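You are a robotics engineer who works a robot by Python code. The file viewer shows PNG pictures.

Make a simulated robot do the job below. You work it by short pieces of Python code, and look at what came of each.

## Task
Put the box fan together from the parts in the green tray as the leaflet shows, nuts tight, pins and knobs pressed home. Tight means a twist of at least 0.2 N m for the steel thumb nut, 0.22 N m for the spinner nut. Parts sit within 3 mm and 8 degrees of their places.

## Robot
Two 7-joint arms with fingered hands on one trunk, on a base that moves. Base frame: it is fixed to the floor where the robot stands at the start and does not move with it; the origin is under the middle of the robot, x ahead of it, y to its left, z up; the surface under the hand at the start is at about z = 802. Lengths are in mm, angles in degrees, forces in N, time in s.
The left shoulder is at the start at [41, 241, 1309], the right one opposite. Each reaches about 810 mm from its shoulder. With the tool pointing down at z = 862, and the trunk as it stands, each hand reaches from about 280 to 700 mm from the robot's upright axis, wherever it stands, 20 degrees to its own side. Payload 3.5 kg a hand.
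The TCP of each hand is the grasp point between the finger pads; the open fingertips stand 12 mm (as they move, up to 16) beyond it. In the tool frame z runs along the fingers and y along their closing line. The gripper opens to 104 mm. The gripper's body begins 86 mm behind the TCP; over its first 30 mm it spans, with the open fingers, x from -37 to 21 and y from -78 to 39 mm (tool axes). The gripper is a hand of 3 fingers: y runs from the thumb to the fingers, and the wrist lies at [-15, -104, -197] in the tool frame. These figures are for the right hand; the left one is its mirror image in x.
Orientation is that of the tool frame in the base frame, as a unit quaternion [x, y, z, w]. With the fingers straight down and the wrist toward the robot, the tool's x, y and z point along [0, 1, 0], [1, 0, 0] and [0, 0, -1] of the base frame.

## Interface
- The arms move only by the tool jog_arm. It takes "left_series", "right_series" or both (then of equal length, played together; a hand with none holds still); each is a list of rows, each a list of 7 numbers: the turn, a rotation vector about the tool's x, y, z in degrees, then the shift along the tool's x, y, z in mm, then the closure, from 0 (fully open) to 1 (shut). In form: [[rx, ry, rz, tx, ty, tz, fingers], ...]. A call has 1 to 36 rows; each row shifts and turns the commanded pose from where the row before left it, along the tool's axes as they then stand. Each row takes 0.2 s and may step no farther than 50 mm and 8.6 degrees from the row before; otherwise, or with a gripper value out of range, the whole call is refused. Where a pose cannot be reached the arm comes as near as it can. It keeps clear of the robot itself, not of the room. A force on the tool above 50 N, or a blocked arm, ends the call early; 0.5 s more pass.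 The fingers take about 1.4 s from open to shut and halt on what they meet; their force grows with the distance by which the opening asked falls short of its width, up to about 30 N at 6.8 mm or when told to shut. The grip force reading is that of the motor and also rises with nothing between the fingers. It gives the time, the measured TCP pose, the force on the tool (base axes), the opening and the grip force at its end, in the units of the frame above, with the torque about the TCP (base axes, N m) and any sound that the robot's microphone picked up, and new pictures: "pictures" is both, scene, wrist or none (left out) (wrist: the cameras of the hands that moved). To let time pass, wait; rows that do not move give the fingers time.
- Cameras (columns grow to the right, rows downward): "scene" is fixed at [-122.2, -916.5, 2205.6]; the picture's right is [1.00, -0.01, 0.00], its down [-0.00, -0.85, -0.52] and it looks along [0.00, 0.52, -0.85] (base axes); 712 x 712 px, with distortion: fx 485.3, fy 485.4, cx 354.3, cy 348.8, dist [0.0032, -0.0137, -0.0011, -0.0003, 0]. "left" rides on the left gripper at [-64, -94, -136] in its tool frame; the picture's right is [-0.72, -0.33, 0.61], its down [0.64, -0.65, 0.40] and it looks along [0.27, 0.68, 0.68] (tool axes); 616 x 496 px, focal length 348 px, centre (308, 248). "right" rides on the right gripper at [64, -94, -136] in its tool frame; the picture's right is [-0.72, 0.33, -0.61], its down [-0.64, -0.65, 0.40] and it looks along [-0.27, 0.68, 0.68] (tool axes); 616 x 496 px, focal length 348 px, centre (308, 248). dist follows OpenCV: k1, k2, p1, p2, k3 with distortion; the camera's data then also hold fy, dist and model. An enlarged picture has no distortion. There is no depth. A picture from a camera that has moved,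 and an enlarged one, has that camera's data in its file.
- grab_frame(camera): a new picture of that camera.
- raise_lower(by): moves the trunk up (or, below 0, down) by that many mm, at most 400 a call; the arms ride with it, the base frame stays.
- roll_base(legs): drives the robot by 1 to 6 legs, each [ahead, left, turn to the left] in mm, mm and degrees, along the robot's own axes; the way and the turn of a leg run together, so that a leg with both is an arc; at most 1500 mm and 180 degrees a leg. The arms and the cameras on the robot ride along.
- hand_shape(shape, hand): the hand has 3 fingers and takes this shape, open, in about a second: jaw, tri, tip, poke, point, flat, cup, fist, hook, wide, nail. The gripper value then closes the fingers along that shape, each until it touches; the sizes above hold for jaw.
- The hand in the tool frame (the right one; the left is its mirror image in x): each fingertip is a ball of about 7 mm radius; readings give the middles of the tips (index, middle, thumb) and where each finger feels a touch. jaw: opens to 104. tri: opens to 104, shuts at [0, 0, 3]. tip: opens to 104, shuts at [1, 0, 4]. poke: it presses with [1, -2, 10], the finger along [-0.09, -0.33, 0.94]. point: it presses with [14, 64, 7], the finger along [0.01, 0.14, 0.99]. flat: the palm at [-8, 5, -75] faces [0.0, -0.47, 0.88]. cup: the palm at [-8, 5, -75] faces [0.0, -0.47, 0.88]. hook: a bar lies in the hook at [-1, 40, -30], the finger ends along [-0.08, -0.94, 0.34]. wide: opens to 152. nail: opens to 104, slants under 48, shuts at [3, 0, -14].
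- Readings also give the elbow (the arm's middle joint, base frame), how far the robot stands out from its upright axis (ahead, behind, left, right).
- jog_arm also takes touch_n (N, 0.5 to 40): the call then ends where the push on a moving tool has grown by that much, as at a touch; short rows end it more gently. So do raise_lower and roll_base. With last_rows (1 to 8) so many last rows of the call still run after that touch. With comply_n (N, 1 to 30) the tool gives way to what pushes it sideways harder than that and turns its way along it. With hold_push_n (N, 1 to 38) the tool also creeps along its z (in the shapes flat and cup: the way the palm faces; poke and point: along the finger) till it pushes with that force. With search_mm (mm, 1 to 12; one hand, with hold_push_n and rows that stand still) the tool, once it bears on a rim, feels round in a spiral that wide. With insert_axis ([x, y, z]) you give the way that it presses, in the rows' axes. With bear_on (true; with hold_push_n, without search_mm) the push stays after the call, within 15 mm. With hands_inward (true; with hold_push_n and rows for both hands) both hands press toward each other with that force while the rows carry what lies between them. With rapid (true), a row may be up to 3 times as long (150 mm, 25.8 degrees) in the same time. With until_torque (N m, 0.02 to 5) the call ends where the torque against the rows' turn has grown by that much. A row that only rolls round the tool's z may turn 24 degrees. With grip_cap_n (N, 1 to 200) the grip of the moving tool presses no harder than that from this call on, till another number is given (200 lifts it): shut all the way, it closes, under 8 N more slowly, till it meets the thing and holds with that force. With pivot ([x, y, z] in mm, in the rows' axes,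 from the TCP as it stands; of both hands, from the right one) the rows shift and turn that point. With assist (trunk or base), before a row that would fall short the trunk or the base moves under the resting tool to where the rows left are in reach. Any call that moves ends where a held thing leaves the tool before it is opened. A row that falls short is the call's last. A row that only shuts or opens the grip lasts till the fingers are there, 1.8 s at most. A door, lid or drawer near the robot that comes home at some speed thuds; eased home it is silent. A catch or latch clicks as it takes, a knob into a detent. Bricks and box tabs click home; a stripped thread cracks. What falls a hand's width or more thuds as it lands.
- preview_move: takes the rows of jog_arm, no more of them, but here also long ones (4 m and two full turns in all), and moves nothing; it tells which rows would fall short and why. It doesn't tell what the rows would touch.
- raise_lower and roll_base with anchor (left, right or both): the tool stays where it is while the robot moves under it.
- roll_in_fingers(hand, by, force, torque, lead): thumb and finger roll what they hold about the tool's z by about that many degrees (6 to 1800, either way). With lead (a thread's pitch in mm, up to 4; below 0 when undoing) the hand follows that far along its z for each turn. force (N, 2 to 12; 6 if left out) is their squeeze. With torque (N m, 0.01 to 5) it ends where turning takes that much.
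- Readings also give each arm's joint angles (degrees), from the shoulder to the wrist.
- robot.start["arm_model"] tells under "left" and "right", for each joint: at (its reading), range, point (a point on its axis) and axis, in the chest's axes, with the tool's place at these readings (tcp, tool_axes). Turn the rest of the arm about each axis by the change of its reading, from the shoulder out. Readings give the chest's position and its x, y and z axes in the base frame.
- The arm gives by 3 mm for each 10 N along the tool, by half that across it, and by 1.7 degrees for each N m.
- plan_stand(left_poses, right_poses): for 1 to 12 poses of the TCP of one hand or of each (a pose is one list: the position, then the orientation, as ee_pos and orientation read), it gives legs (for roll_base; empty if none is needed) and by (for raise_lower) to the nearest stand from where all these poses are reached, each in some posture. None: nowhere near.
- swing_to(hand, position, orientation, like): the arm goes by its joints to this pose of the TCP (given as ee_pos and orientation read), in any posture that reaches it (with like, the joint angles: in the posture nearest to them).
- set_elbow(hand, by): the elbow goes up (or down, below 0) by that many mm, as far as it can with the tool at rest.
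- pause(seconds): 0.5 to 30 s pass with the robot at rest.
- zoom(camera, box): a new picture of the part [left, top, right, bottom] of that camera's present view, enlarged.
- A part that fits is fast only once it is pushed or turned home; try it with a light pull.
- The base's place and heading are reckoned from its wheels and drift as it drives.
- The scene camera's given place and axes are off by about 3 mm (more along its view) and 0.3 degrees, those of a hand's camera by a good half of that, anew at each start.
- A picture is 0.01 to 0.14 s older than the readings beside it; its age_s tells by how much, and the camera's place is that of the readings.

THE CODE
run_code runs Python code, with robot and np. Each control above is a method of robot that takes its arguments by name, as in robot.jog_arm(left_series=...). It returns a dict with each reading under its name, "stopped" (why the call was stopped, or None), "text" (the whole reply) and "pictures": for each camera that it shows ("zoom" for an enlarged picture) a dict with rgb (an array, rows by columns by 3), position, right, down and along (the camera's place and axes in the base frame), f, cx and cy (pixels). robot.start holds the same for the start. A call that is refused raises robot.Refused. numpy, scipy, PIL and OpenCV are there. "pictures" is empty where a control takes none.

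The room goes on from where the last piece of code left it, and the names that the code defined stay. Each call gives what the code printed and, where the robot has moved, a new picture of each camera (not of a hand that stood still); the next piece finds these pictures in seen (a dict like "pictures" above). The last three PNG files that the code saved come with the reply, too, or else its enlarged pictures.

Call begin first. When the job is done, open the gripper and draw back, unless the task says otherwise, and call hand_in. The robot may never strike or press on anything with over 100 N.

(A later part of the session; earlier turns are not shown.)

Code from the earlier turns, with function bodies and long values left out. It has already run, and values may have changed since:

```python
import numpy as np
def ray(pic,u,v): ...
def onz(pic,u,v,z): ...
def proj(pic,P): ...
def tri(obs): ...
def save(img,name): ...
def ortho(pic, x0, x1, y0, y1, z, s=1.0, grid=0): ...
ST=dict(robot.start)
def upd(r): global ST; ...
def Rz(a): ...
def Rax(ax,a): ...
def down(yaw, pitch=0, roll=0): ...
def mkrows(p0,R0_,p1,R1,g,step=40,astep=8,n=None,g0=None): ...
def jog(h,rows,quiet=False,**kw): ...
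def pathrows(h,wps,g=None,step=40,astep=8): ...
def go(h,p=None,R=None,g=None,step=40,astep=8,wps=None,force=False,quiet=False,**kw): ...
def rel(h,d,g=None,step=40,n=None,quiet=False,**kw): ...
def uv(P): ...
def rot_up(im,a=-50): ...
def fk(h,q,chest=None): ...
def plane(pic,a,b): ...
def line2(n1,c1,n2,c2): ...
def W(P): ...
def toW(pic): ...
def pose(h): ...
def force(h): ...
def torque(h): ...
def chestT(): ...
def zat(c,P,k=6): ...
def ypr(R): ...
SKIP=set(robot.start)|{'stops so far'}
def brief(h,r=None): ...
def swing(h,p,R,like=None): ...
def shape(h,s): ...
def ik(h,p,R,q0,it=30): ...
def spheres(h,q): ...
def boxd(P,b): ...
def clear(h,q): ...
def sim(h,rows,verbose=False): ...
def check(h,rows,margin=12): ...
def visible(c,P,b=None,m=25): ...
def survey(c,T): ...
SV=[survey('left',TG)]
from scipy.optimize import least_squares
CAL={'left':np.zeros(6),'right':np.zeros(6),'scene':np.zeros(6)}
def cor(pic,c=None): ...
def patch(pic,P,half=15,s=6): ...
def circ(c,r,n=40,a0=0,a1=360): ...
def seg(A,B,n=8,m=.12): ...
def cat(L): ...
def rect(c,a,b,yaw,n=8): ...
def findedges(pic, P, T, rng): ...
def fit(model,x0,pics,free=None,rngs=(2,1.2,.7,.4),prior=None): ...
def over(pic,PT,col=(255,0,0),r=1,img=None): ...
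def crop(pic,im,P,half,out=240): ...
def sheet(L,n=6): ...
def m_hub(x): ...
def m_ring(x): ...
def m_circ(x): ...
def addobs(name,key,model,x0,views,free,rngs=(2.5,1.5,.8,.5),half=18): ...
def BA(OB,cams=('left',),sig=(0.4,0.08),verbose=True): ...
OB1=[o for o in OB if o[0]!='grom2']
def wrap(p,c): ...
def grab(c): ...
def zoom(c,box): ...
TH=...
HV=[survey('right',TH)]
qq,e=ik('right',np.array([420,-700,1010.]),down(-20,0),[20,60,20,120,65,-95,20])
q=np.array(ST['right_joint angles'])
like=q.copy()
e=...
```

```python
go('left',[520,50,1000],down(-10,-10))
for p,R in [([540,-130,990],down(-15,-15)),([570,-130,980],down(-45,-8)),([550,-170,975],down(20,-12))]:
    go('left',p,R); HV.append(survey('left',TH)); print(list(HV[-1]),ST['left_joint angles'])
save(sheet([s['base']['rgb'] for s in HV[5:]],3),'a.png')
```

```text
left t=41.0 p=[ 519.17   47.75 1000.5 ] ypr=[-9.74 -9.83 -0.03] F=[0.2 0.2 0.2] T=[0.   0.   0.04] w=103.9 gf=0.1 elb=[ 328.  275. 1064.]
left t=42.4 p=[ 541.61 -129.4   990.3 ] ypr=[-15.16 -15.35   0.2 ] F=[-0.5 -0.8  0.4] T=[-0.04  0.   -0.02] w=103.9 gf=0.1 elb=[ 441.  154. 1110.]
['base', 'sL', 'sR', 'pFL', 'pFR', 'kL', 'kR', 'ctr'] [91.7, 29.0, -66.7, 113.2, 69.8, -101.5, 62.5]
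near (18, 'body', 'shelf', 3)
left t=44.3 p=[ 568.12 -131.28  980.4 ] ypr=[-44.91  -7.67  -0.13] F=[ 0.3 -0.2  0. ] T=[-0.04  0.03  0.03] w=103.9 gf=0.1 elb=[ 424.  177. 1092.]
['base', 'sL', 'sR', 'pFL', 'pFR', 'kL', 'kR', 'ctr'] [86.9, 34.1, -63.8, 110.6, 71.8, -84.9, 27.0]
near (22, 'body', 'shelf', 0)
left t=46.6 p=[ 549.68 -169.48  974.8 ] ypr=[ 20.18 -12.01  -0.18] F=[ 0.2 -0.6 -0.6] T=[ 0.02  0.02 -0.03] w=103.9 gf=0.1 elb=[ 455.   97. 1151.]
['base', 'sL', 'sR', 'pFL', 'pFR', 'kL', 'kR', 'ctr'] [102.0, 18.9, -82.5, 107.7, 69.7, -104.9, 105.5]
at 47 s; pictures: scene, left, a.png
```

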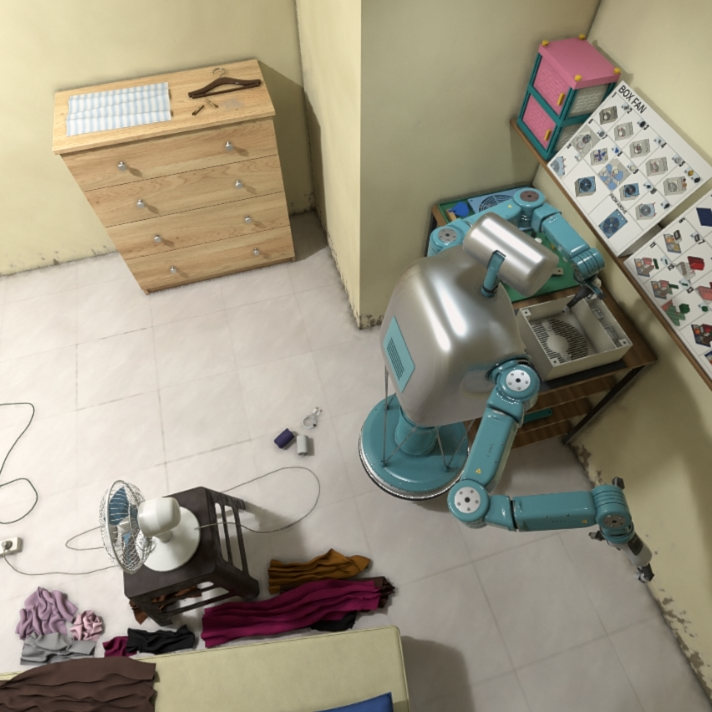

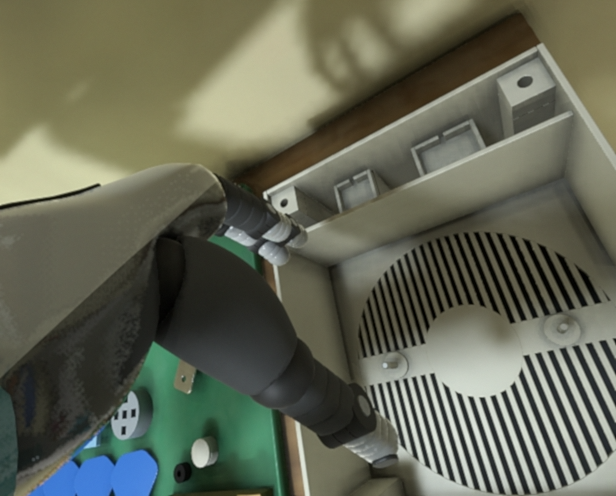

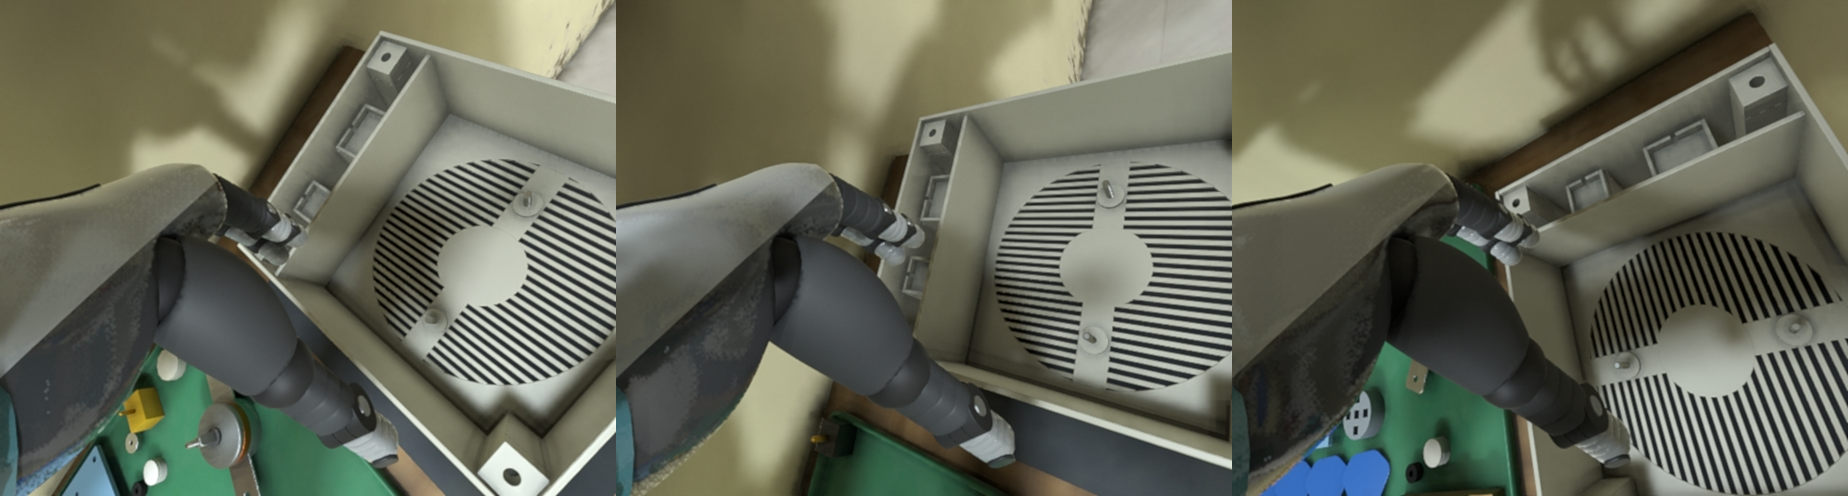

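```python
def rawp(p): return p.get('raw',p)
ims=[];OH=[]
def addh(name,key,model,x0,views,free,rngs=(3,2,1,.5),half=14):
    for i in views:
        if key not in HV[i]: continue
        pic=HV[i][key]; x,r=fit(model,x0,[pic],free,rngs); u,v=proj(pic,x[:3])[0]
        OH.append((name,100+i,rawp(pic),u,v)); ims.append(crop(pic,over(pic,model(x),r=.7),x[:3],half,160)); print(name,i,x,round(r,3))
addh('pFL','pFL',m_circ,[679,-112,894,4.3],[0,1,2,3,4,7],[0,1,3])
addh('pFR','pFR',m_circ,[679,-309,894,4.3],[0,2,4,5,6,7],[0,1,3])
addh('pNR','pNR',m_circ,[431,-308,894,4.3],[0,3,4],[0,1,3])
addh('pNL','pNL',m_circ,[431,-111,894,4.3],[3],[0,1,3])
def m_disc(x): return cat([circ(x[:3],x[3],40,-60,60),circ(x[:3],x[3],40,120,240)])
save(sheet(ims,8),'a.png')
save(np.vstack([np.hstack([patch(s[k],[527,vv,815],25,4) for s in HV]) for k,vv in (('sL',-146),('sR',-273))]+[np.hstack([patch(s['ctr'],[527,-210,812],40,2.5) for s in HV])]),'b.png')
```

```text
pFL 0 [ 679.22 -111.95  894.      4.35] 0.028
pFL 1 [ 678.43 -111.53  894.      4.36] 0.034
pFL 2 [ 680.2  -110.2   894.      4.34] 0.053
pFL 3 [ 678.42 -110.54  894.      4.27] 0.044
pFL 4 [ 676.96 -112.76  894.      4.36] 0.033
pFL 7 [ 679.03 -110.84  894.      4.36] 0.029
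pFR 0 [ 678.44 -309.18  894.      4.36] 0.024
pFR 2 [ 679.12 -308.05  894.      4.42] 0.018
pFR 4 [ 675.71 -309.45  894.      4.37] 0.019
pFR 5 [ 677.64 -307.79  894.      4.38] 0.034
pFR 6 [ 677.21 -308.65  894.      4.36] 0.045
pFR 7 [ 678.55 -308.66  894.      4.4 ] 0.035
pNR 0 [ 430.88 -308.07  894.      4.43] 0.038
pNR 3 [ 429.93 -307.72  894.      2.97] 0.14
pNR 4 [ 428.5  -308.54  894.      4.43] 0.033
pNL 3 [ 431.05 -108.78  894.      4.39] 0.033
at 47 s; pictures: a.png, b.png
```

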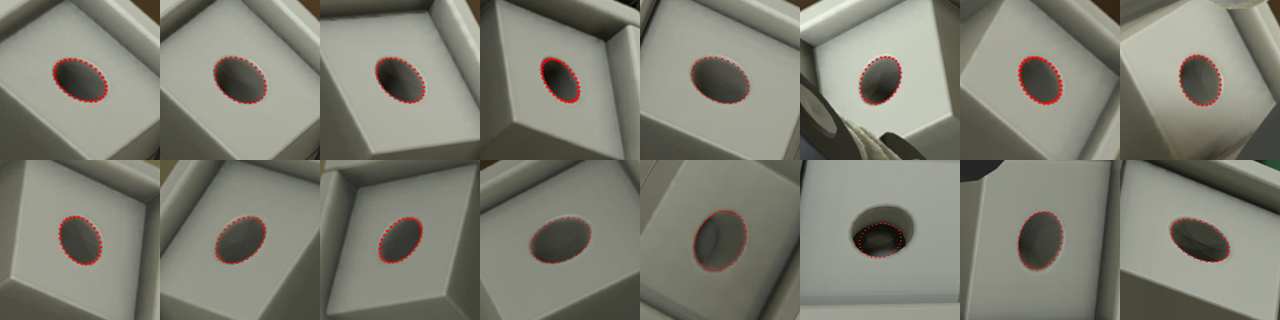

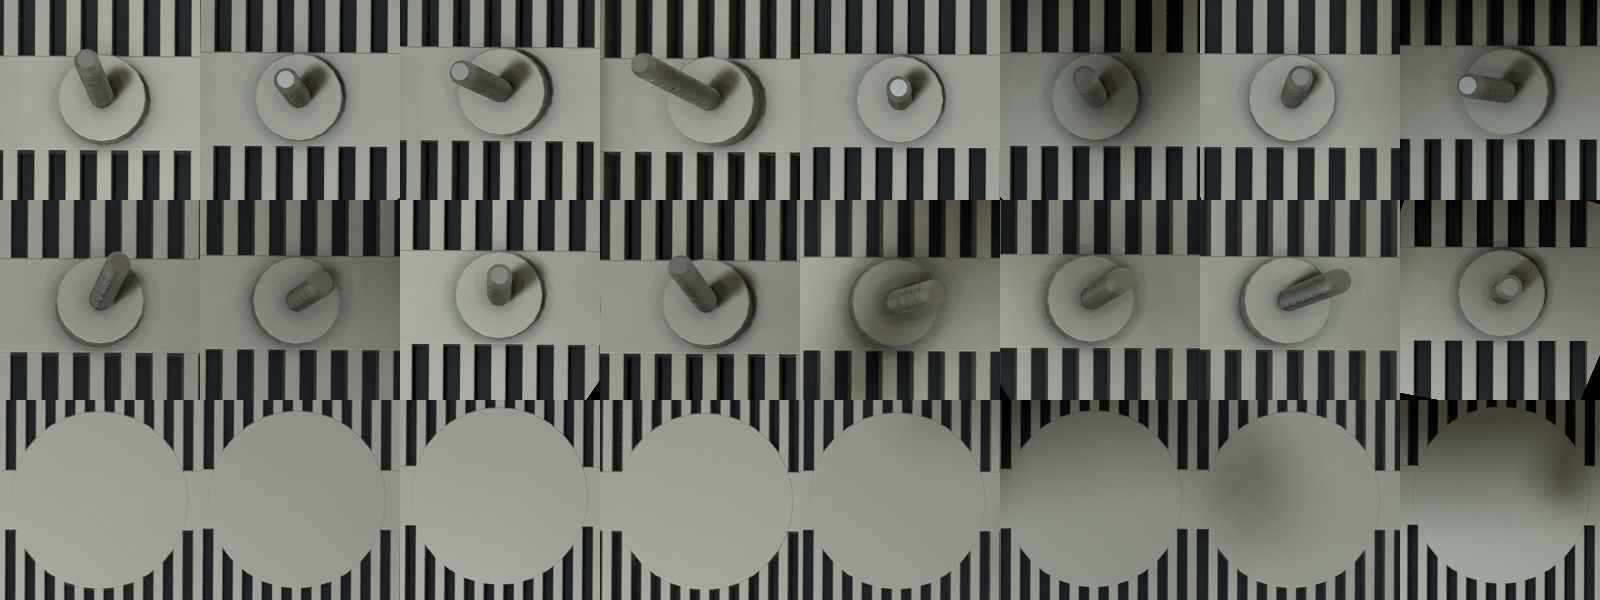

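```python
OH=[o for o in OH if not(o[0]=='pNR' and o[1]==103)]
cl={'tL':('sL',-146,[(87,60),(86,78),(59,71),(42,63),(98,88),(83,75),(102,76),(67,85)]),
    'tR':('sR',-273,[(116,62),(122,81),(99,75),(79,64),(136,91),(122,79),(140,78),(110,87)]),
    'bL':('sL',-146,[(102,98),(100,97),(102,91),(111,99),(100,99),(95,97),(92,98),(105,92)]),
    'bR':('sR',-273,[(100,102),(96,100),(99,95),(106,103),(95,102),(90,99),(86,100),(102,92)])}
ims=[]
for n,(k,vv,L) in cl.items():
    for i,(cc,rr) in enumerate(L):
        pic=HV[i][k]; P=np.array([552-rr/4,vv+25-cc/4,815])
        if n[0]=='b':
            x,r=fit(m_circ,[*P,10.7],[pic],[0,1],(.8,.5,.3)); P=x[:3]
        u,v=proj(pic,P)[0]; OH.append((n,100+i,rawp(pic),u,v))
for i in range(8):
    pic=HV[i]['ctr']; x,r=fit(m_disc,[527,-210,812,35.5],[pic],[0,1,3],(3,2,1,.5)); print(x,r)
    u,v=proj(pic,x[:3])[0]; OH.append(('ctr',100+i,rawp(pic),u,v))
c,Pn=BA([o for o in OH if o[0]!='pNL']+OB1,cams=('left','right'),sig=(0.45,0.11))
```

```text
[ 526.99 -209.75  812.     35.51] 0.08484913778820963
[ 527.19 -208.85  812.     35.49] 0.06371620681769226
[ 528.59 -209.72  812.     35.46] 0.05673035075475342
[ 526.44 -211.91  812.     35.37] 0.1046225390478372
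[ 526.66 -208.83  812.     35.35] 0.06518680424212839
[ 527.49 -207.71  812.     35.38] 0.057353173120171616
[ 527.1  -206.83  812.     35.33] 0.05914509137145459
[ 528.93 -210.46  812.     35.43] 0.04692234015627005
left [-0.22  1.37  0.53 -0.04 -0.03 -0.01] sd [0.71 0.65 0.84 0.11 0.09 0.1 ]
right [-0.47  0.06 -0.2   0.12  0.03 -0.02] sd [0.8  0.71 0.92 0.11 0.11 0.11]
bL [ 528.8  -145.02  810.88] sd [0.52 0.56 1.54]
bR [ 528.28 -272.83  810.75] sd [0.54 0.55 1.52]
ctr [ 528.58 -208.88  806.95] sd [0.52 0.5  1.53]
hub [541.14 229.01 824.1 ] sd [0.53 0.51 1.4 ]
m1 [566.2  117.71 816.96] sd [0.59 0.52 1.45]
m2 [683.87  65.96 819.14] sd [0.98 0.64 1.59]
nut1 [737.75 240.56 814.16] sd [1.14 0.68 1.64]
nut2 [620.71 266.3  814.3 ] sd [0.7  0.61 1.49]
pFL [ 676.69 -111.75  896.67] sd [0.82 0.63 1.41]
pFR [ 675.74 -307.15  896.93] sd [0.81 0.63 1.38]
pNR [ 430.48 -306.42  896.52] sd [0.63 0.63 1.31]
tL [ 529.1  -144.94  836.72] sd [0.5  0.54 1.46]
tR [ 528.61 -272.62  836.59] sd [0.52 0.53 1.42]
[[ 0.01  0.16 -0.04 -0.12  0.   -0.02]
 [ 0.24 -0.14  0.17 -0.01  0.08 -0.03]
 [ 0.24 -0.3  -0.13  0.04  0.02 -0.03]
 [-0.15 -0.01 -0.06  0.07 -0.03 -0.06]
 [-0.16  0.33  0.25 -0.08 -0.03  0.1 ]
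 [-0.46  0.18 -0.49  0.04 -0.08  0.03]
 [ 0.12 -0.25 -0.18  0.27  0.17  0.16]
 [-0.08  0.35  0.19 -0.16 -0.05  0.01]
 [ 0.13 -0.19  0.93  0.02 -0.05 -0.03]
 [-0.06 -0.   -0.22 -0.06 -0.03 -0.09]
 [-0.2   0.09 -0.32  0.03 -0.07  0.01]
 [ 0.33 -0.11  0.16 -0.    0.08 -0.02]
 [-0.02 -0.17 -0.1  -0.06 -0.06  0.03]
 [-0.05  0.21  0.24  0.03  0.05 -0.02]
 [-0.17  0.49  0.24 -0.03 -0.07 -0.09]
 [ 0.15 -0.13 -0.   -0.02  0.1   0.05]
 [ 0.06 -0.36 -0.4   0.12 -0.02  0.02]]
rms 0.09349943500872114 cost 60.37309666789898
at 47 s; pictures: none, as the robot has not moved
```

```python
CAL['left']=c['left'].copy();CAL['right']=c['right'].copy()
HP=dict(Pn)
go('left',[520,-120,970],down(0,0))
go('right',wps=[([420,-700,1000],down(-10,0)),([520,-460,1010],down(60,0))]); print(ST['right_joint angles'])
ims=[]
for s in ('tri','tip','nail'):
    shape('left',s)
    for g in (0.3,0.5,0.7,0.8):
        r=jog('left',[[0,0,0,0,0,0,g]],quiet=True); print(g,ST['left_grip_width'],ST['left_fingertips'])
    ims.append(zat('right',pose('left')[0]+[0,0,30],2.5)['rgb']); ims.append(zat('left',pose('left')[0],2)['rgb'])
save(np.vstack([np.hstack(ims[0::2]),np.hstack(ims[1::2])]),'a.png')
```

```text
left t=47.7 p=[ 520.08 -119.59  970.6 ] ypr=[-0.31 -0.05  0.25] F=[ 0.8 -0.2 -0.6] T=[0.02 0.01 0.03] w=103.9 gf=0.2 elb=[ 429.  174. 1161.]
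right t=51.5 p=[ 522.3  -459.78 1010.4 ] ypr=[59.86  0.14 -0.21] F=[0.1 0.3 0.6] T=[0.02 0.03 0.04] w=103.7 gf=0.2 elb=[ 262. -728. 1168.]
[112.0, 73.0, -90.8, 117.5, 108.4, -61.9, -17.7]
left t=52.4 p=[ 520.11 -119.49  970.7 ] ypr=[-0.06 -0.21  0.27] F=[ 0.5 -0.2 -0.8] T=[0.   0.01 0.  ] w=102.0 gf=0.1 elb=[ 430.  172. 1167.]
[[-8.0, 57.7, 3.2], [9.8, 58.4, 4.2], [0.3, -58.5, 2.4]]
0.3 69.5 [[-8.5, 41.9, 3.3], [8.4, 42.1, 4.1], [-0.4, -40.8, 3.4]]
0.5 49.8 [[-7.8, 31.5, 4.8], [8.0, 31.5, 4.1], [-0.7, -33.0, 3.1]]
0.7 30.0 [[-7.7, 23.2, 4.3], [8.4, 23.2, 4.2], [0.3, -23.6, 2.8]]
0.8 18.5 [[-9.7, 16.6, 4.3], [8.0, 17.2, 4.5], [-0.5, -18.4, 4.0]]
left t=58.2 p=[ 520.08 -119.59  970.7 ] ypr=[-0.06 -0.21  0.27] F=[ 0.1 -0.3  0.4] T=[-0.    0.03  0.  ] w=103.5 gf=0.0 elb=[ 430.  172. 1167.]
[[-2.3, 58.1, 3.0], [9.0, -3.1, -43.0], [0.4, -59.8, 1.6]]
0.3 70.7 [[0.3, 41.8, 3.3], [8.8, -4.7, -47.1], [-0.3, -43.0, 3.5]]
0.5 48.6 [[-0.8, 30.4, 4.2], [8.8, -4.7, -47.1], [0.4, -33.3, 2.8]]
0.7 27.1 [[-1.4, 15.7, 3.4], [8.9, -4.4, -49.4], [-0.2, -17.5, 2.3]]
0.8 19.2 [[0.0, 16.8, 3.6], [9.0, -3.9, -46.7], [0.4, -17.3, 3.3]]
left t=63.9 p=[ 520.08 -119.59  970.7 ] ypr=[-0.06 -0.21  0.27] F=[-0.6  0.3  0.4] T=[0.02 0.04 0.  ] w=96.5 gf=0.1 elb=[ 430.  172. 1167.]
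[[-1.0, 57.1, 2.5], [9.0, -3.9, -46.7], [-0.4, -58.0, 1.7]]
0.3 74.1 [[1.6, 42.2, 4.4], [9.0, -3.9, -46.7], [-0.1, -44.1, 3.0]]
0.5 39.9 [[-1.8, 21.1, -12.6], [9.3, -3.8, -49.6], [0.5, -23.0, -10.1]]
0.7 31.3 [[-2.6, 22.2, -14.4], [9.4, -3.8, -46.9], [-1.1, -22.4, -15.3]]
0.8 20.9 [[-3.2, 16.9, -13.9], [9.4, -3.8, -46.9], [-2.1, -18.3, -15.2]]
at 70 s; pictures: scene, right, left, a.png
```

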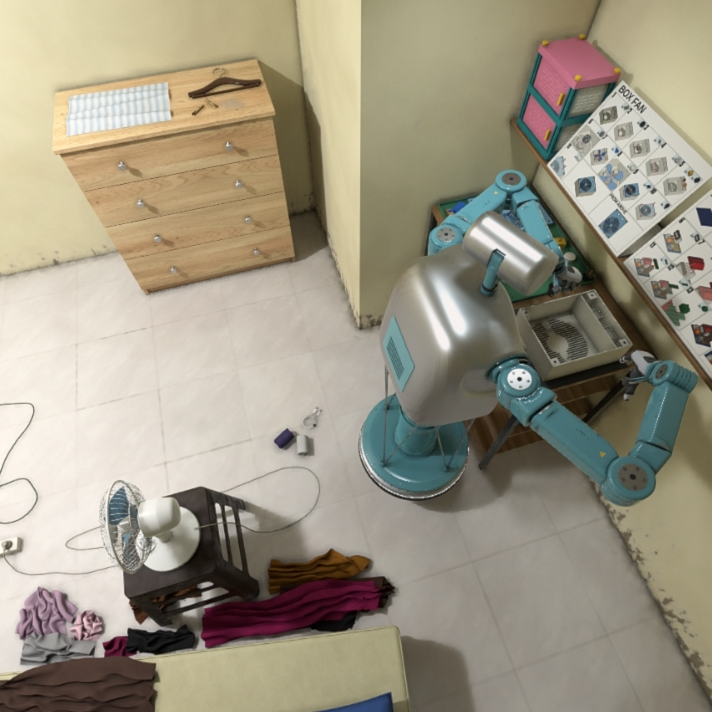

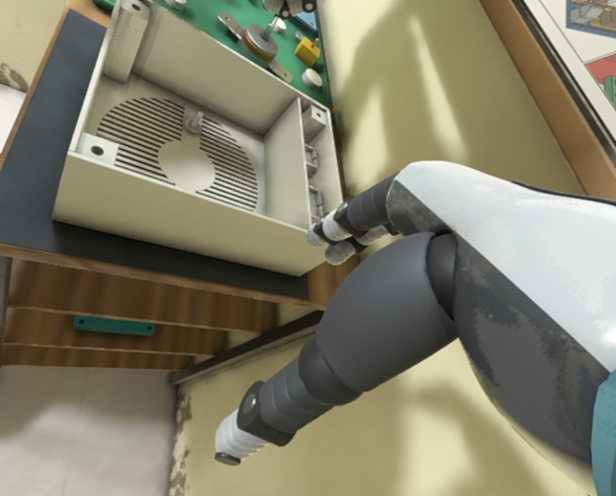

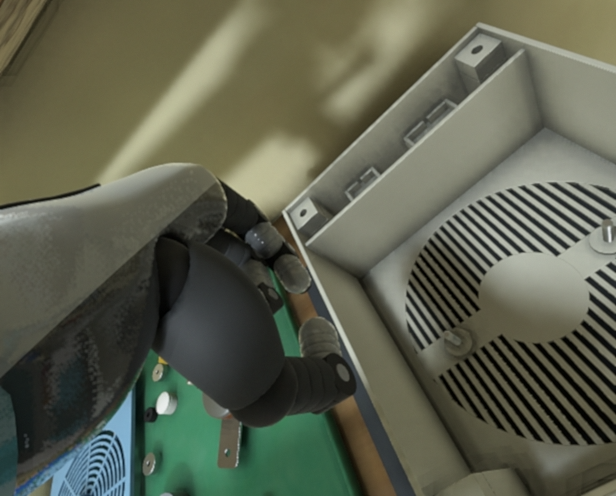

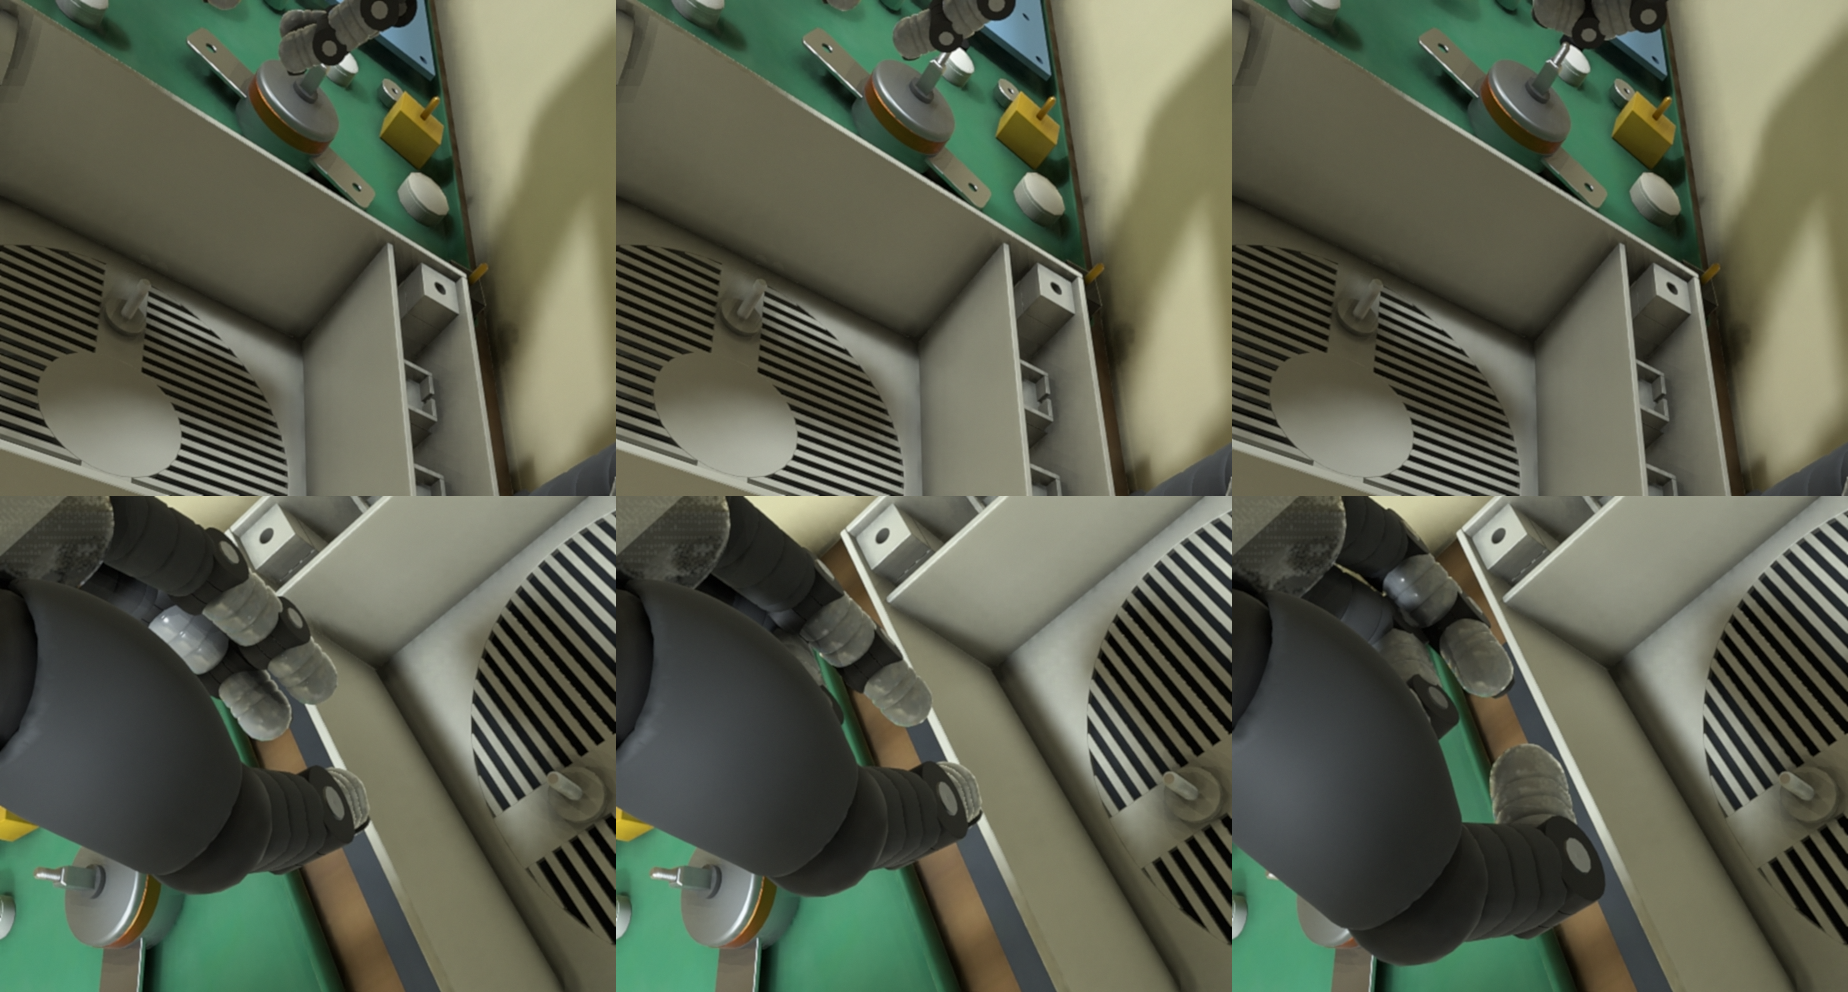

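```python
shape('left','tri')
TN={'grom2':([464.7,136,815],6),'knob2':([480,95,822],5),'pin1':([432,143,830],6),'pin2':([432,104,830],6),'pin3':([432,65,830],6),'pin4':([432,26,830],6)}
NV=[]
go('left',[500,40,970],down(20,0))
for p,R in [([470,100,900],down(45,0)),([465,150,880],down(80,0))]:
    go('left',p,R); NV.append(survey('left',TN)); print(list(NV[-1]),ST['left_joint angles'])
save(sheet([s['base']['rgb'] for s in NV],3),'a.png')
save(sheet([s[k]['rgb'] for s in NV for k in ('grom2','knob2','pin2') if k in s],3),'b.png')
```

```text
left t=70.7 p=[ 520.08 -119.59  970.7 ] ypr=[-0.06 -0.21  0.27] F=[ 0.1 -0.2  0.9] T=[ 0.    0.   -0.01] w=95.4 gf=0.0 elb=[ 430.  172. 1167.]
[[-6.9, 57.7, 2.7], [8.9, 55.6, 4.3], [-1.4, -56.8, 2.3]]
left t=72.3 p=[500.66  37.24 968.8 ] ypr=[19.9   0.05 -0.36] F=[-0.5  0.4 -0.2] T=[ 0.01 -0.   -0.01] w=98.2 gf=0.0 elb=[ 327.  289. 1152.]
PREVIEW: left hand would fall short: row 1, 2 (row 1: joint 4 at its end (1 is at the shoulder); short by 22.0 mm and 5.0 degrees; the last pose is in reach with the trunk moved by 50.0 mm; with assist the robot looks for a place from which the rows are in reach)
left fingertips at the last pose, as now bent (base frame): [[459.0, 273.0, 896.0], [445.0, 285.0, 896.0], [395.0, 177.0, 898.0]]
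Traceback (most recent call last):
  File "code32", line 6, in <module>
    go('left',p,R); NV.append(survey('left',TN)); print(list(NV[-1]),ST['left_joint angles'])
    ~~^^^^^^^^^^^^
  File "code6", line 56, in go
    if not force and not check(h,rows): raise RuntimeError('not in reach')
                                        ^^^^^^^^^^^^^^^^^^^^^^^^^^^^^^^^^^
RuntimeError: not in reach
at 72 s; pictures: scene, left
```

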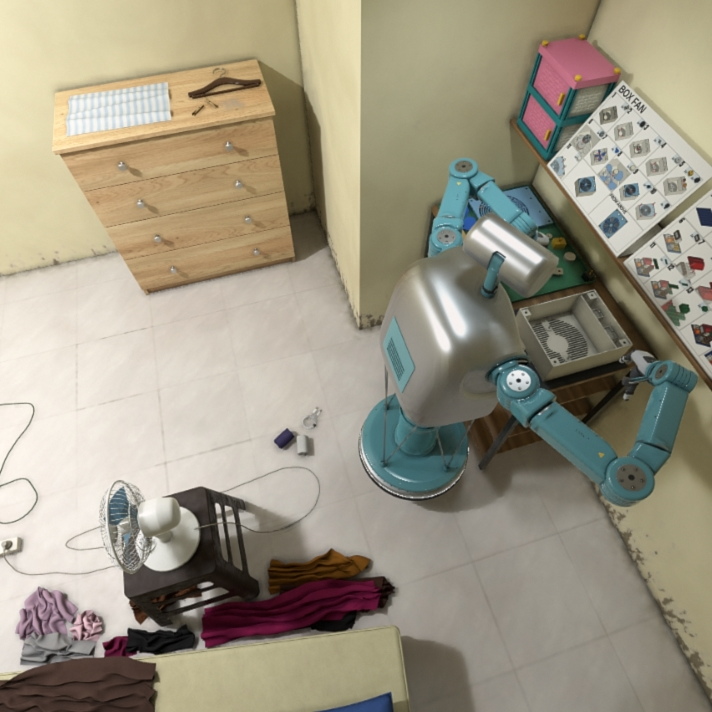

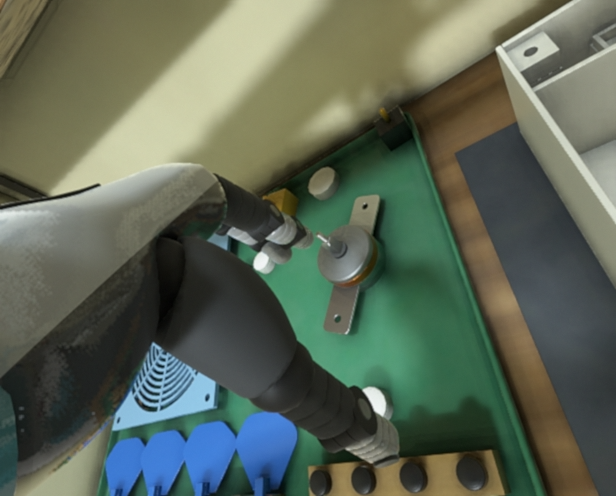

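```python
def trunk(by,anchor='both'):
    kw={'anchor':anchor} if anchor else {}
    r=upd(robot.raise_lower(by=by,**kw)); brief('left',r);brief('right'); print('chest',chestT()[0])
trunk(80)
for p,R in [([470,100,900],down(45,0)),([465,150,880],down(80,0))]:
    go('left',p,R); NV.append(survey('left',TN)); print(list(NV[-1]),ST['left_joint angles'])
save(sheet([s['base']['rgb'] for s in NV],3),'a.png')
save(sheet([s[k]['rgb'] for s in NV for k in ('grom2','knob2','pin2') if k in s],3),'b.png')
```

```text
left t=74.2 p=[501.15  37.52 967.  ] ypr=[19.84  0.05 -0.36] F=[-0.1 -0.5 -1. ] T=[-0.01  0.    0.02] w=98.2 gf=0.0 elb=[ 315.  281. 1205.]
right t=74.2 p=[ 520.64 -459.4  1011.1 ] ypr=[59.86  0.01 -0.11] F=[ 0.6 -0.4 -0.9] T=[-0.02  0.01  0.04] w=103.7 gf=0.0 elb=[ 255. -725. 1227.]
chest [ 117.18 -206.29 1220.  ]
left t=76.0 p=[470.5  101.13 902.1 ] ypr=[45.04 -0.09  0.33] F=[ 0.1  0.2 -0.1] T=[-0.05  0.01 -0.02] w=98.2 gf=0.0 elb=[ 293.  290. 1171.]
['base', 'grom2', 'knob2', 'pin1', 'pin2', 'pin3', 'pin4'] [81.6, 64.1, -102.3, 135.2, 35.4, -96.7, 121.9]
left t=77.5 p=[464.23 148.91 879.3 ] ypr=[79.96 -0.02 -0.34] F=[0.1 0.4 0.2] T=[ 0.01 -0.01 -0.02] w=98.2 gf=0.1 elb=[ 301.  285. 1158.]
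['base', 'grom2', 'knob2', 'pin1', 'pin2'] [77.8, 61.7, -98.3, 124.3, 47.7, -106.1, 146.9]
at 77 s; pictures: scene, left, a.png, b.png
```

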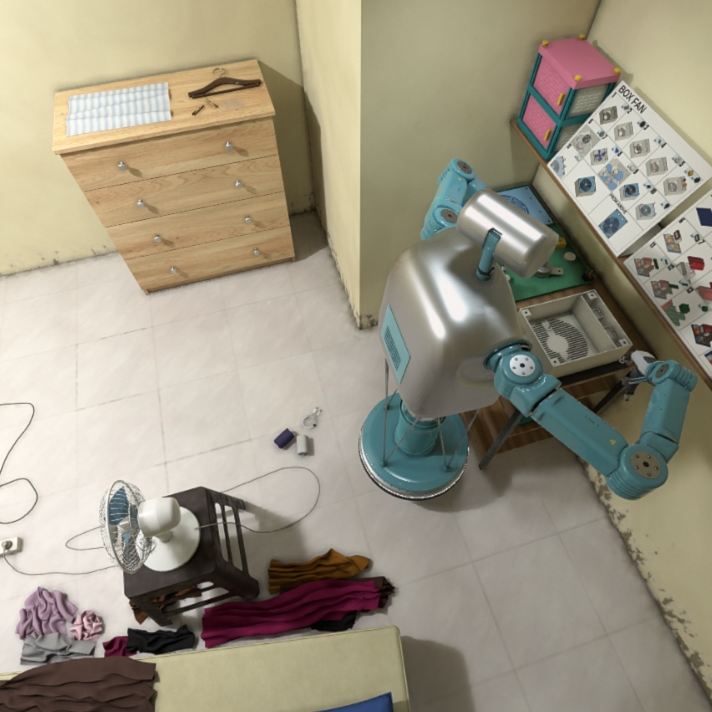

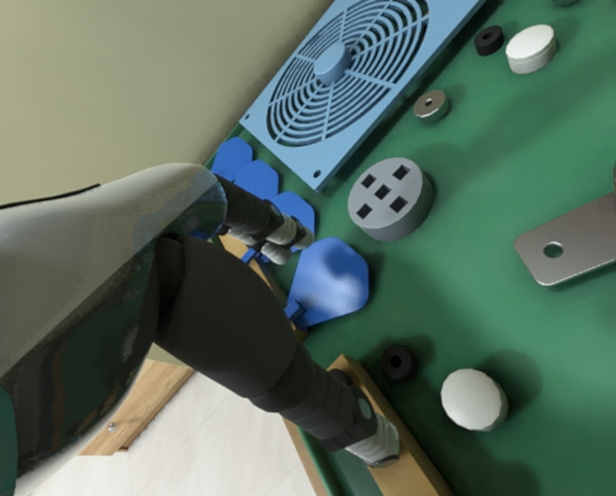

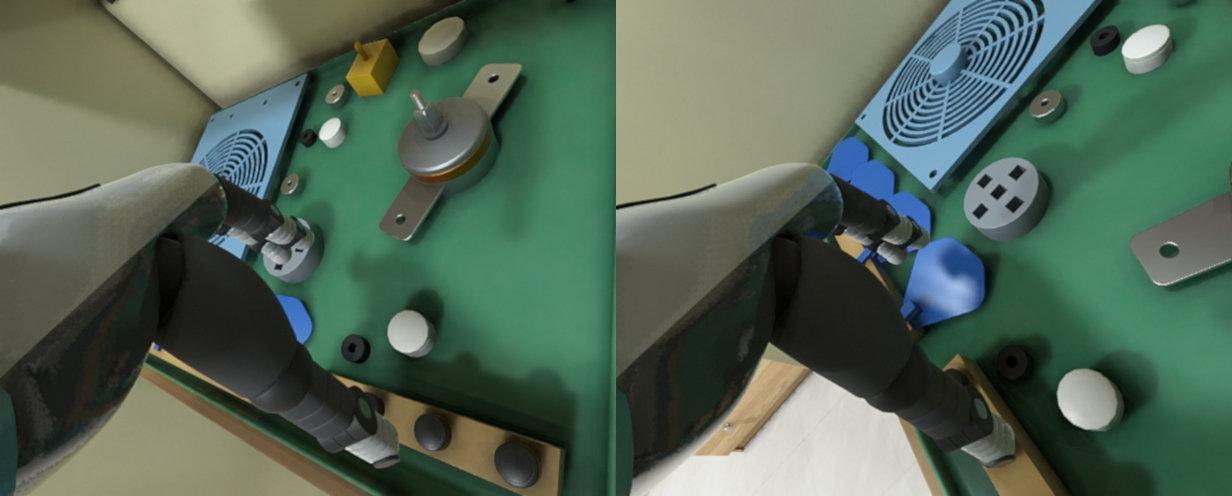

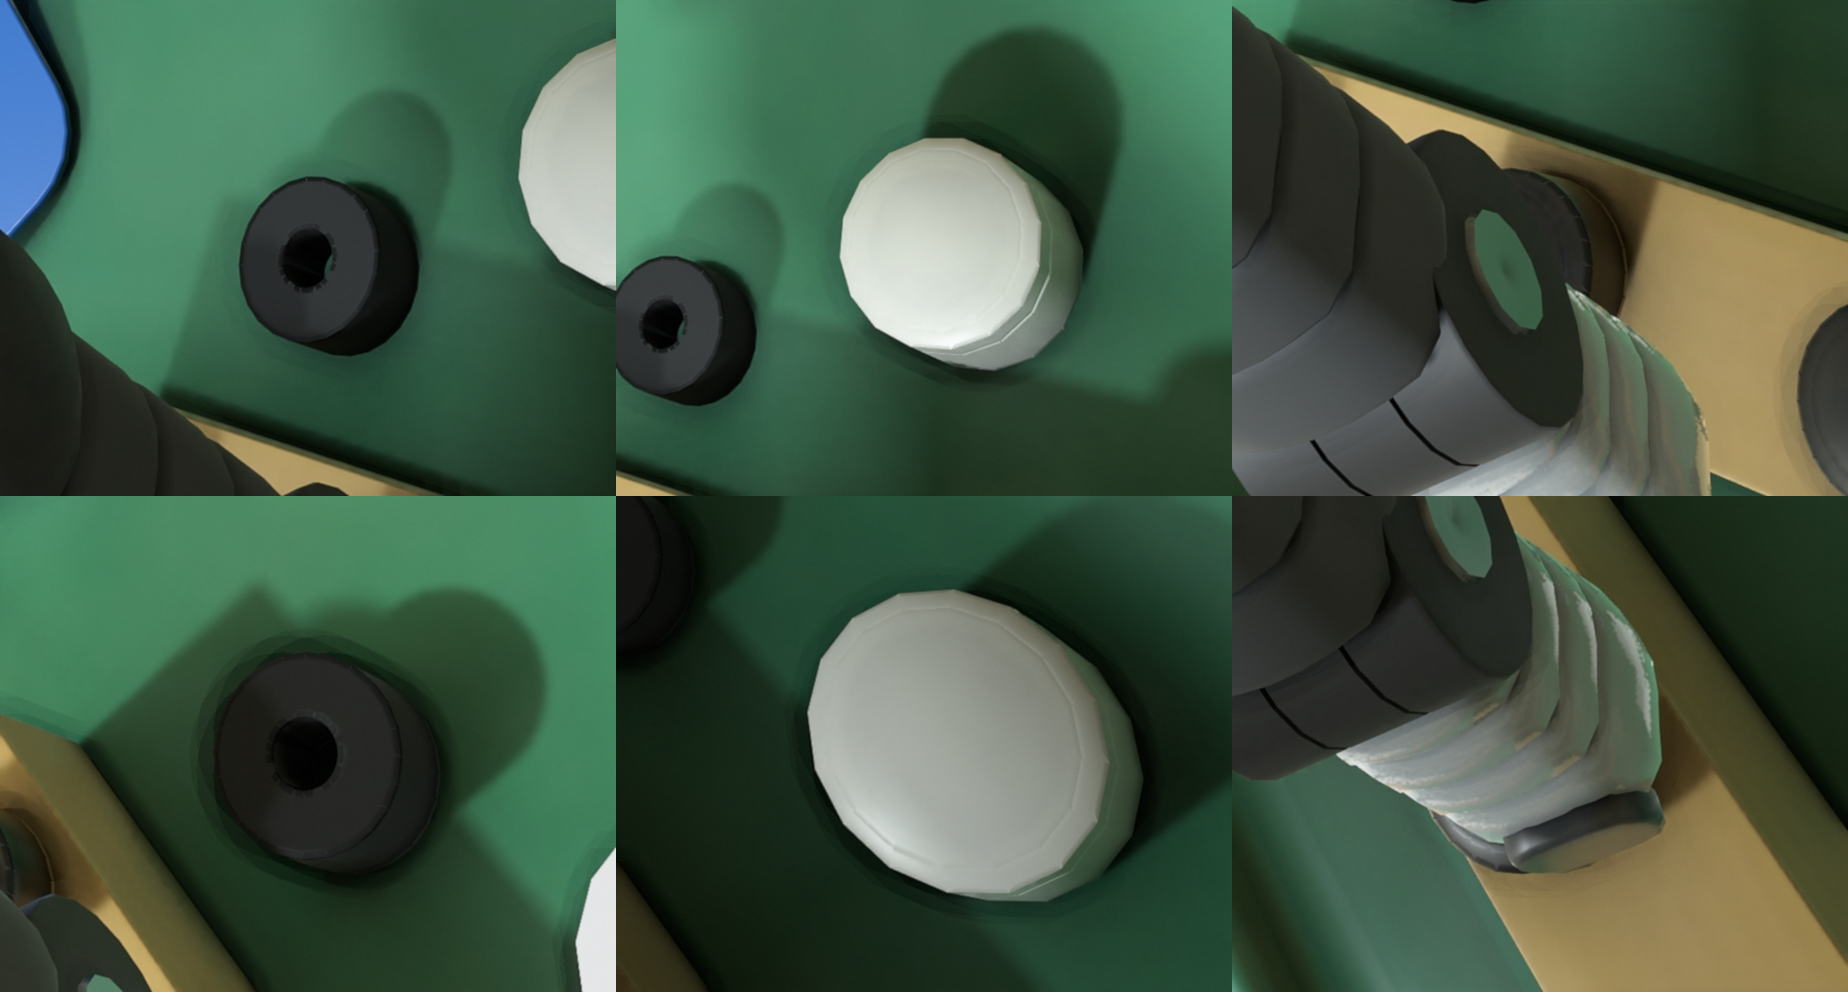

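```python
def fitv(model,x0,pics,free=None,rngs=(2,1.2,.7,.4)):
    x=np.array(x0,float); free=list(range(len(x))) if free is None else list(free)
    for rng in rngs:
        xs=x.copy(); E=[findedges(p,*model(x,p,xs),rng) for p in pics]
        def res(y):
            xx=x.copy();xx[free]=y
            r=[np.sum((proj(p,model(xx,p,xs)[0])-e[0])*e[1],1)/e[3]*np.clip(e[2]/6,0,1) for p,e in zip(pics,E)]
            return np.concatenate(r+[0.003*(y-np.array(x0,float)[free])])
        o=least_squares(res,x[free],loss='cauchy',f_scale=rng/5); x[free]=o.x
    return x,float(np.median(np.abs(o.fun)))
def m_cyl(x,pic,xs=None): # cx,cy,ztop,r,h
    xs=x if xs is None else xs
    d=pic['position']-xs[:3]; a=np.degrees(np.arctan2(d[1],d[0]))
    return cat([circ(x[:3],x[3],24,a+100,a+260),circ(x[:3],x[3],12,a-70,a+70),circ([x[0],x[1],x[2]-x[4]],x[3],24,a-75,a+75)])
def recor(p):
    r=rawp(p); q=cor(r); q['raw']=r; return q
def showfit(model,x,pics,half,out=240): return [crop(p,over(p,model(x,p)),x[:3],half,out) for p in pics]
ims=[]
pics=[recor(s['grom2']) for s in (SV[7],SV[8],NV[0],NV[1])]
x,r=fitv(m_cyl,[465,136,815,9.6,10],pics); print('grom2',x,r); ims+=showfit(m_cyl,x,pics,16); G2=x
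for p in pics: print(fitv(m_cyl,x,[p],[0,1])[0])
pics=[recor(s['knob2']) for s in (SV[7],SV[8],NV[0],NV[1])]
x,r=fitv(m_cyl,[480,95,822,14,18],pics,rngs=(4,3,2,1,.5)); print('knob2',x,r); ims+=showfit(m_cyl,x,pics,24)
pics=[recor(SV[i]['grom1']) for i in (0,1,2,3)]
x,r=fitv(m_cyl,[686,268,815,9.6,10],pics,rngs=(4,3,2,1,.5)); print('grom1',x,r); ims+=showfit(m_cyl,x,pics,16); G1=x
save(sheet(ims,4),'a.png')
save(np.hstack([ortho(recor(SV[8]['base']),400,520,0,200,822,4,10),ortho(NV[0]['base'],400,520,0,200,822,4,10)]),'b.png')
```

```text
grom2 [464.01 137.34 812.64  10.14   9.64] 0.121827265539674
[464.8  137.03 812.64  10.14   9.64]
[465.4  138.63 812.64  10.14   9.64]
[463.9  137.44 812.64  10.14   9.64]
[463.3  136.46 812.64  10.14   9.64]
knob2 [482.94  95.44 818.53  13.78  14.18] 0.15223541133287982
grom1 [684.36 266.63 817.5    9.83   9.71] 0.09193373895447138
at 77 s; pictures: a.png, b.png
```

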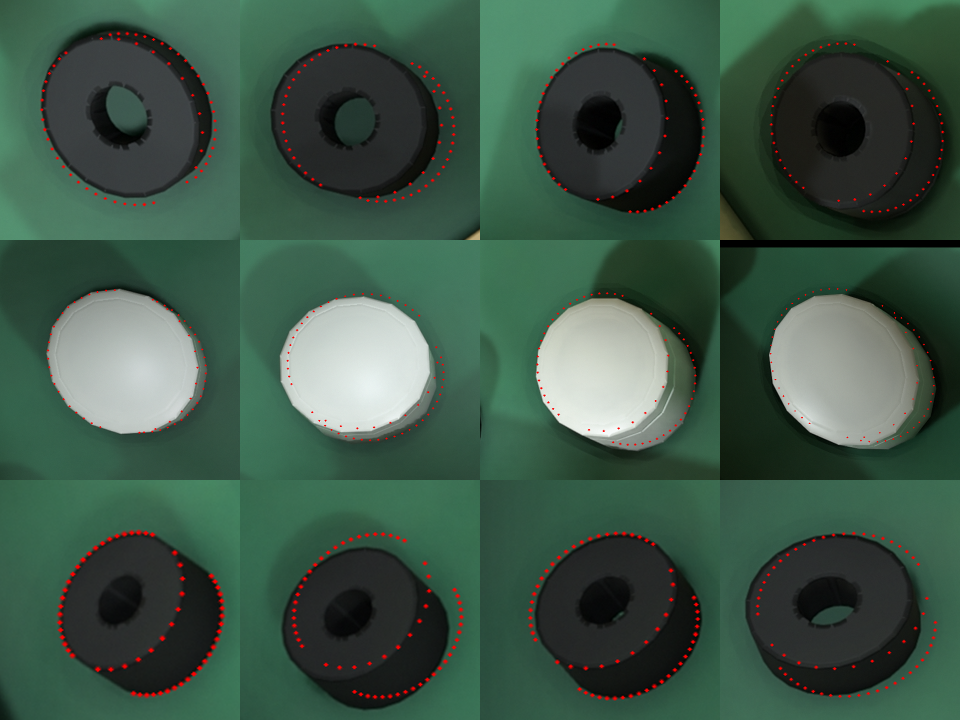

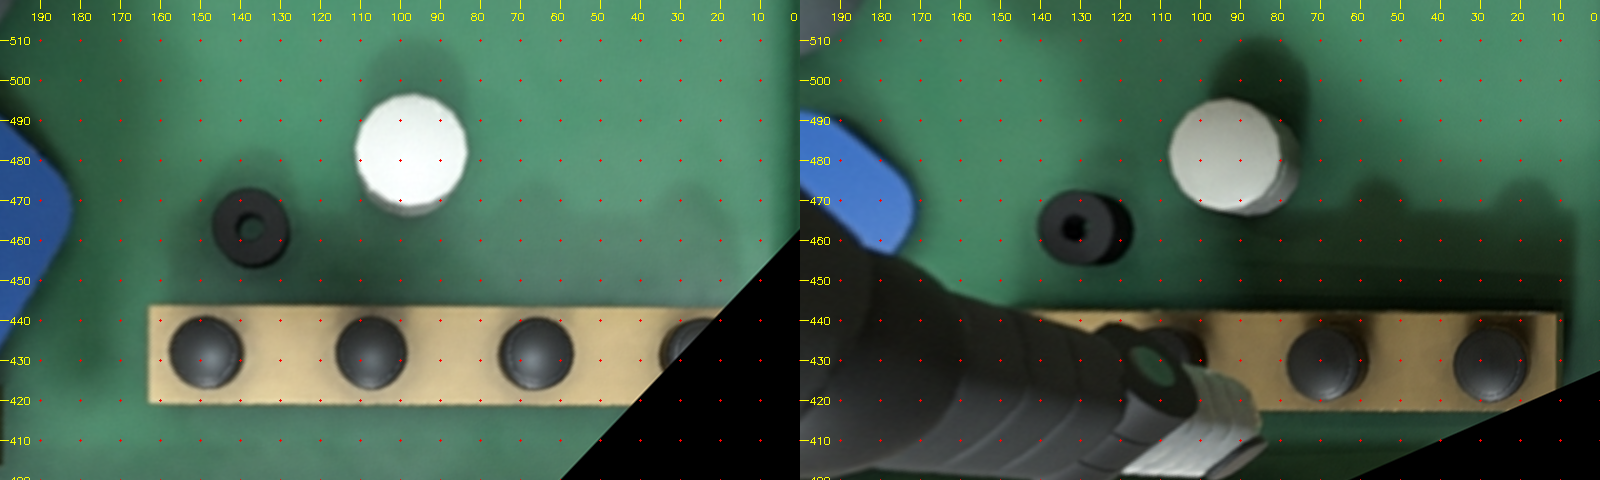

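```python
def setg(h,g,n=1,**kw):
    r=jog(h,[[0,0,0,0,0,0,float(g)]]*n,quiet=True,**kw); print('w',ST[h+'_grip_width'],'gf',ST[h+'_grip_force'],'tips',ST[h+'_fingertips'],{k:v for k,v in r.items() if k not in SKIP and 'joints allow' not in k}); return r
def gw(w): return float(np.clip(1-w/101.,0,1))
def intool(h,P):
    p,R=pose(h); return R.inv().apply(np.array(P)-p)
setg('left',0.68,2)
go('left',[464,136,850],down(80))
pic=zat('left',G2[:3],5); x,r=fitv(m_cyl,[464,137,814,10,10],[pic],[0,1],rngs=(3,2,1,.5)); print(x,r,intool('left',x[:3]))
save(over(pic,m_cyl(x,pic)),'a.png')
```

```text
w 32.8 gf 0.0 tips [[-9.1, 24.2, 4.3], [8.6, 23.2, 4.6], [0.7, -25.5, 3.0]] {'left_mean force': [-0.16, -0.15, -0.07], 'right_mean force': [0.05, 0.08, -0.05]}
left t=80.2 p=[463.76 135.31 849.8 ] ypr=[79.84  0.12  0.11] F=[ 0.6 -0.2  0.1] T=[0. 0. 0.] w=34.0 gf=0.0 elb=[ 314.  271. 1146.]
[463.14 135.31 814.    10.    10.  ] 0.11083270164460371 [ 0.55 -0.19 35.8 ]
at 80 s; pictures: scene, left, a.png
```

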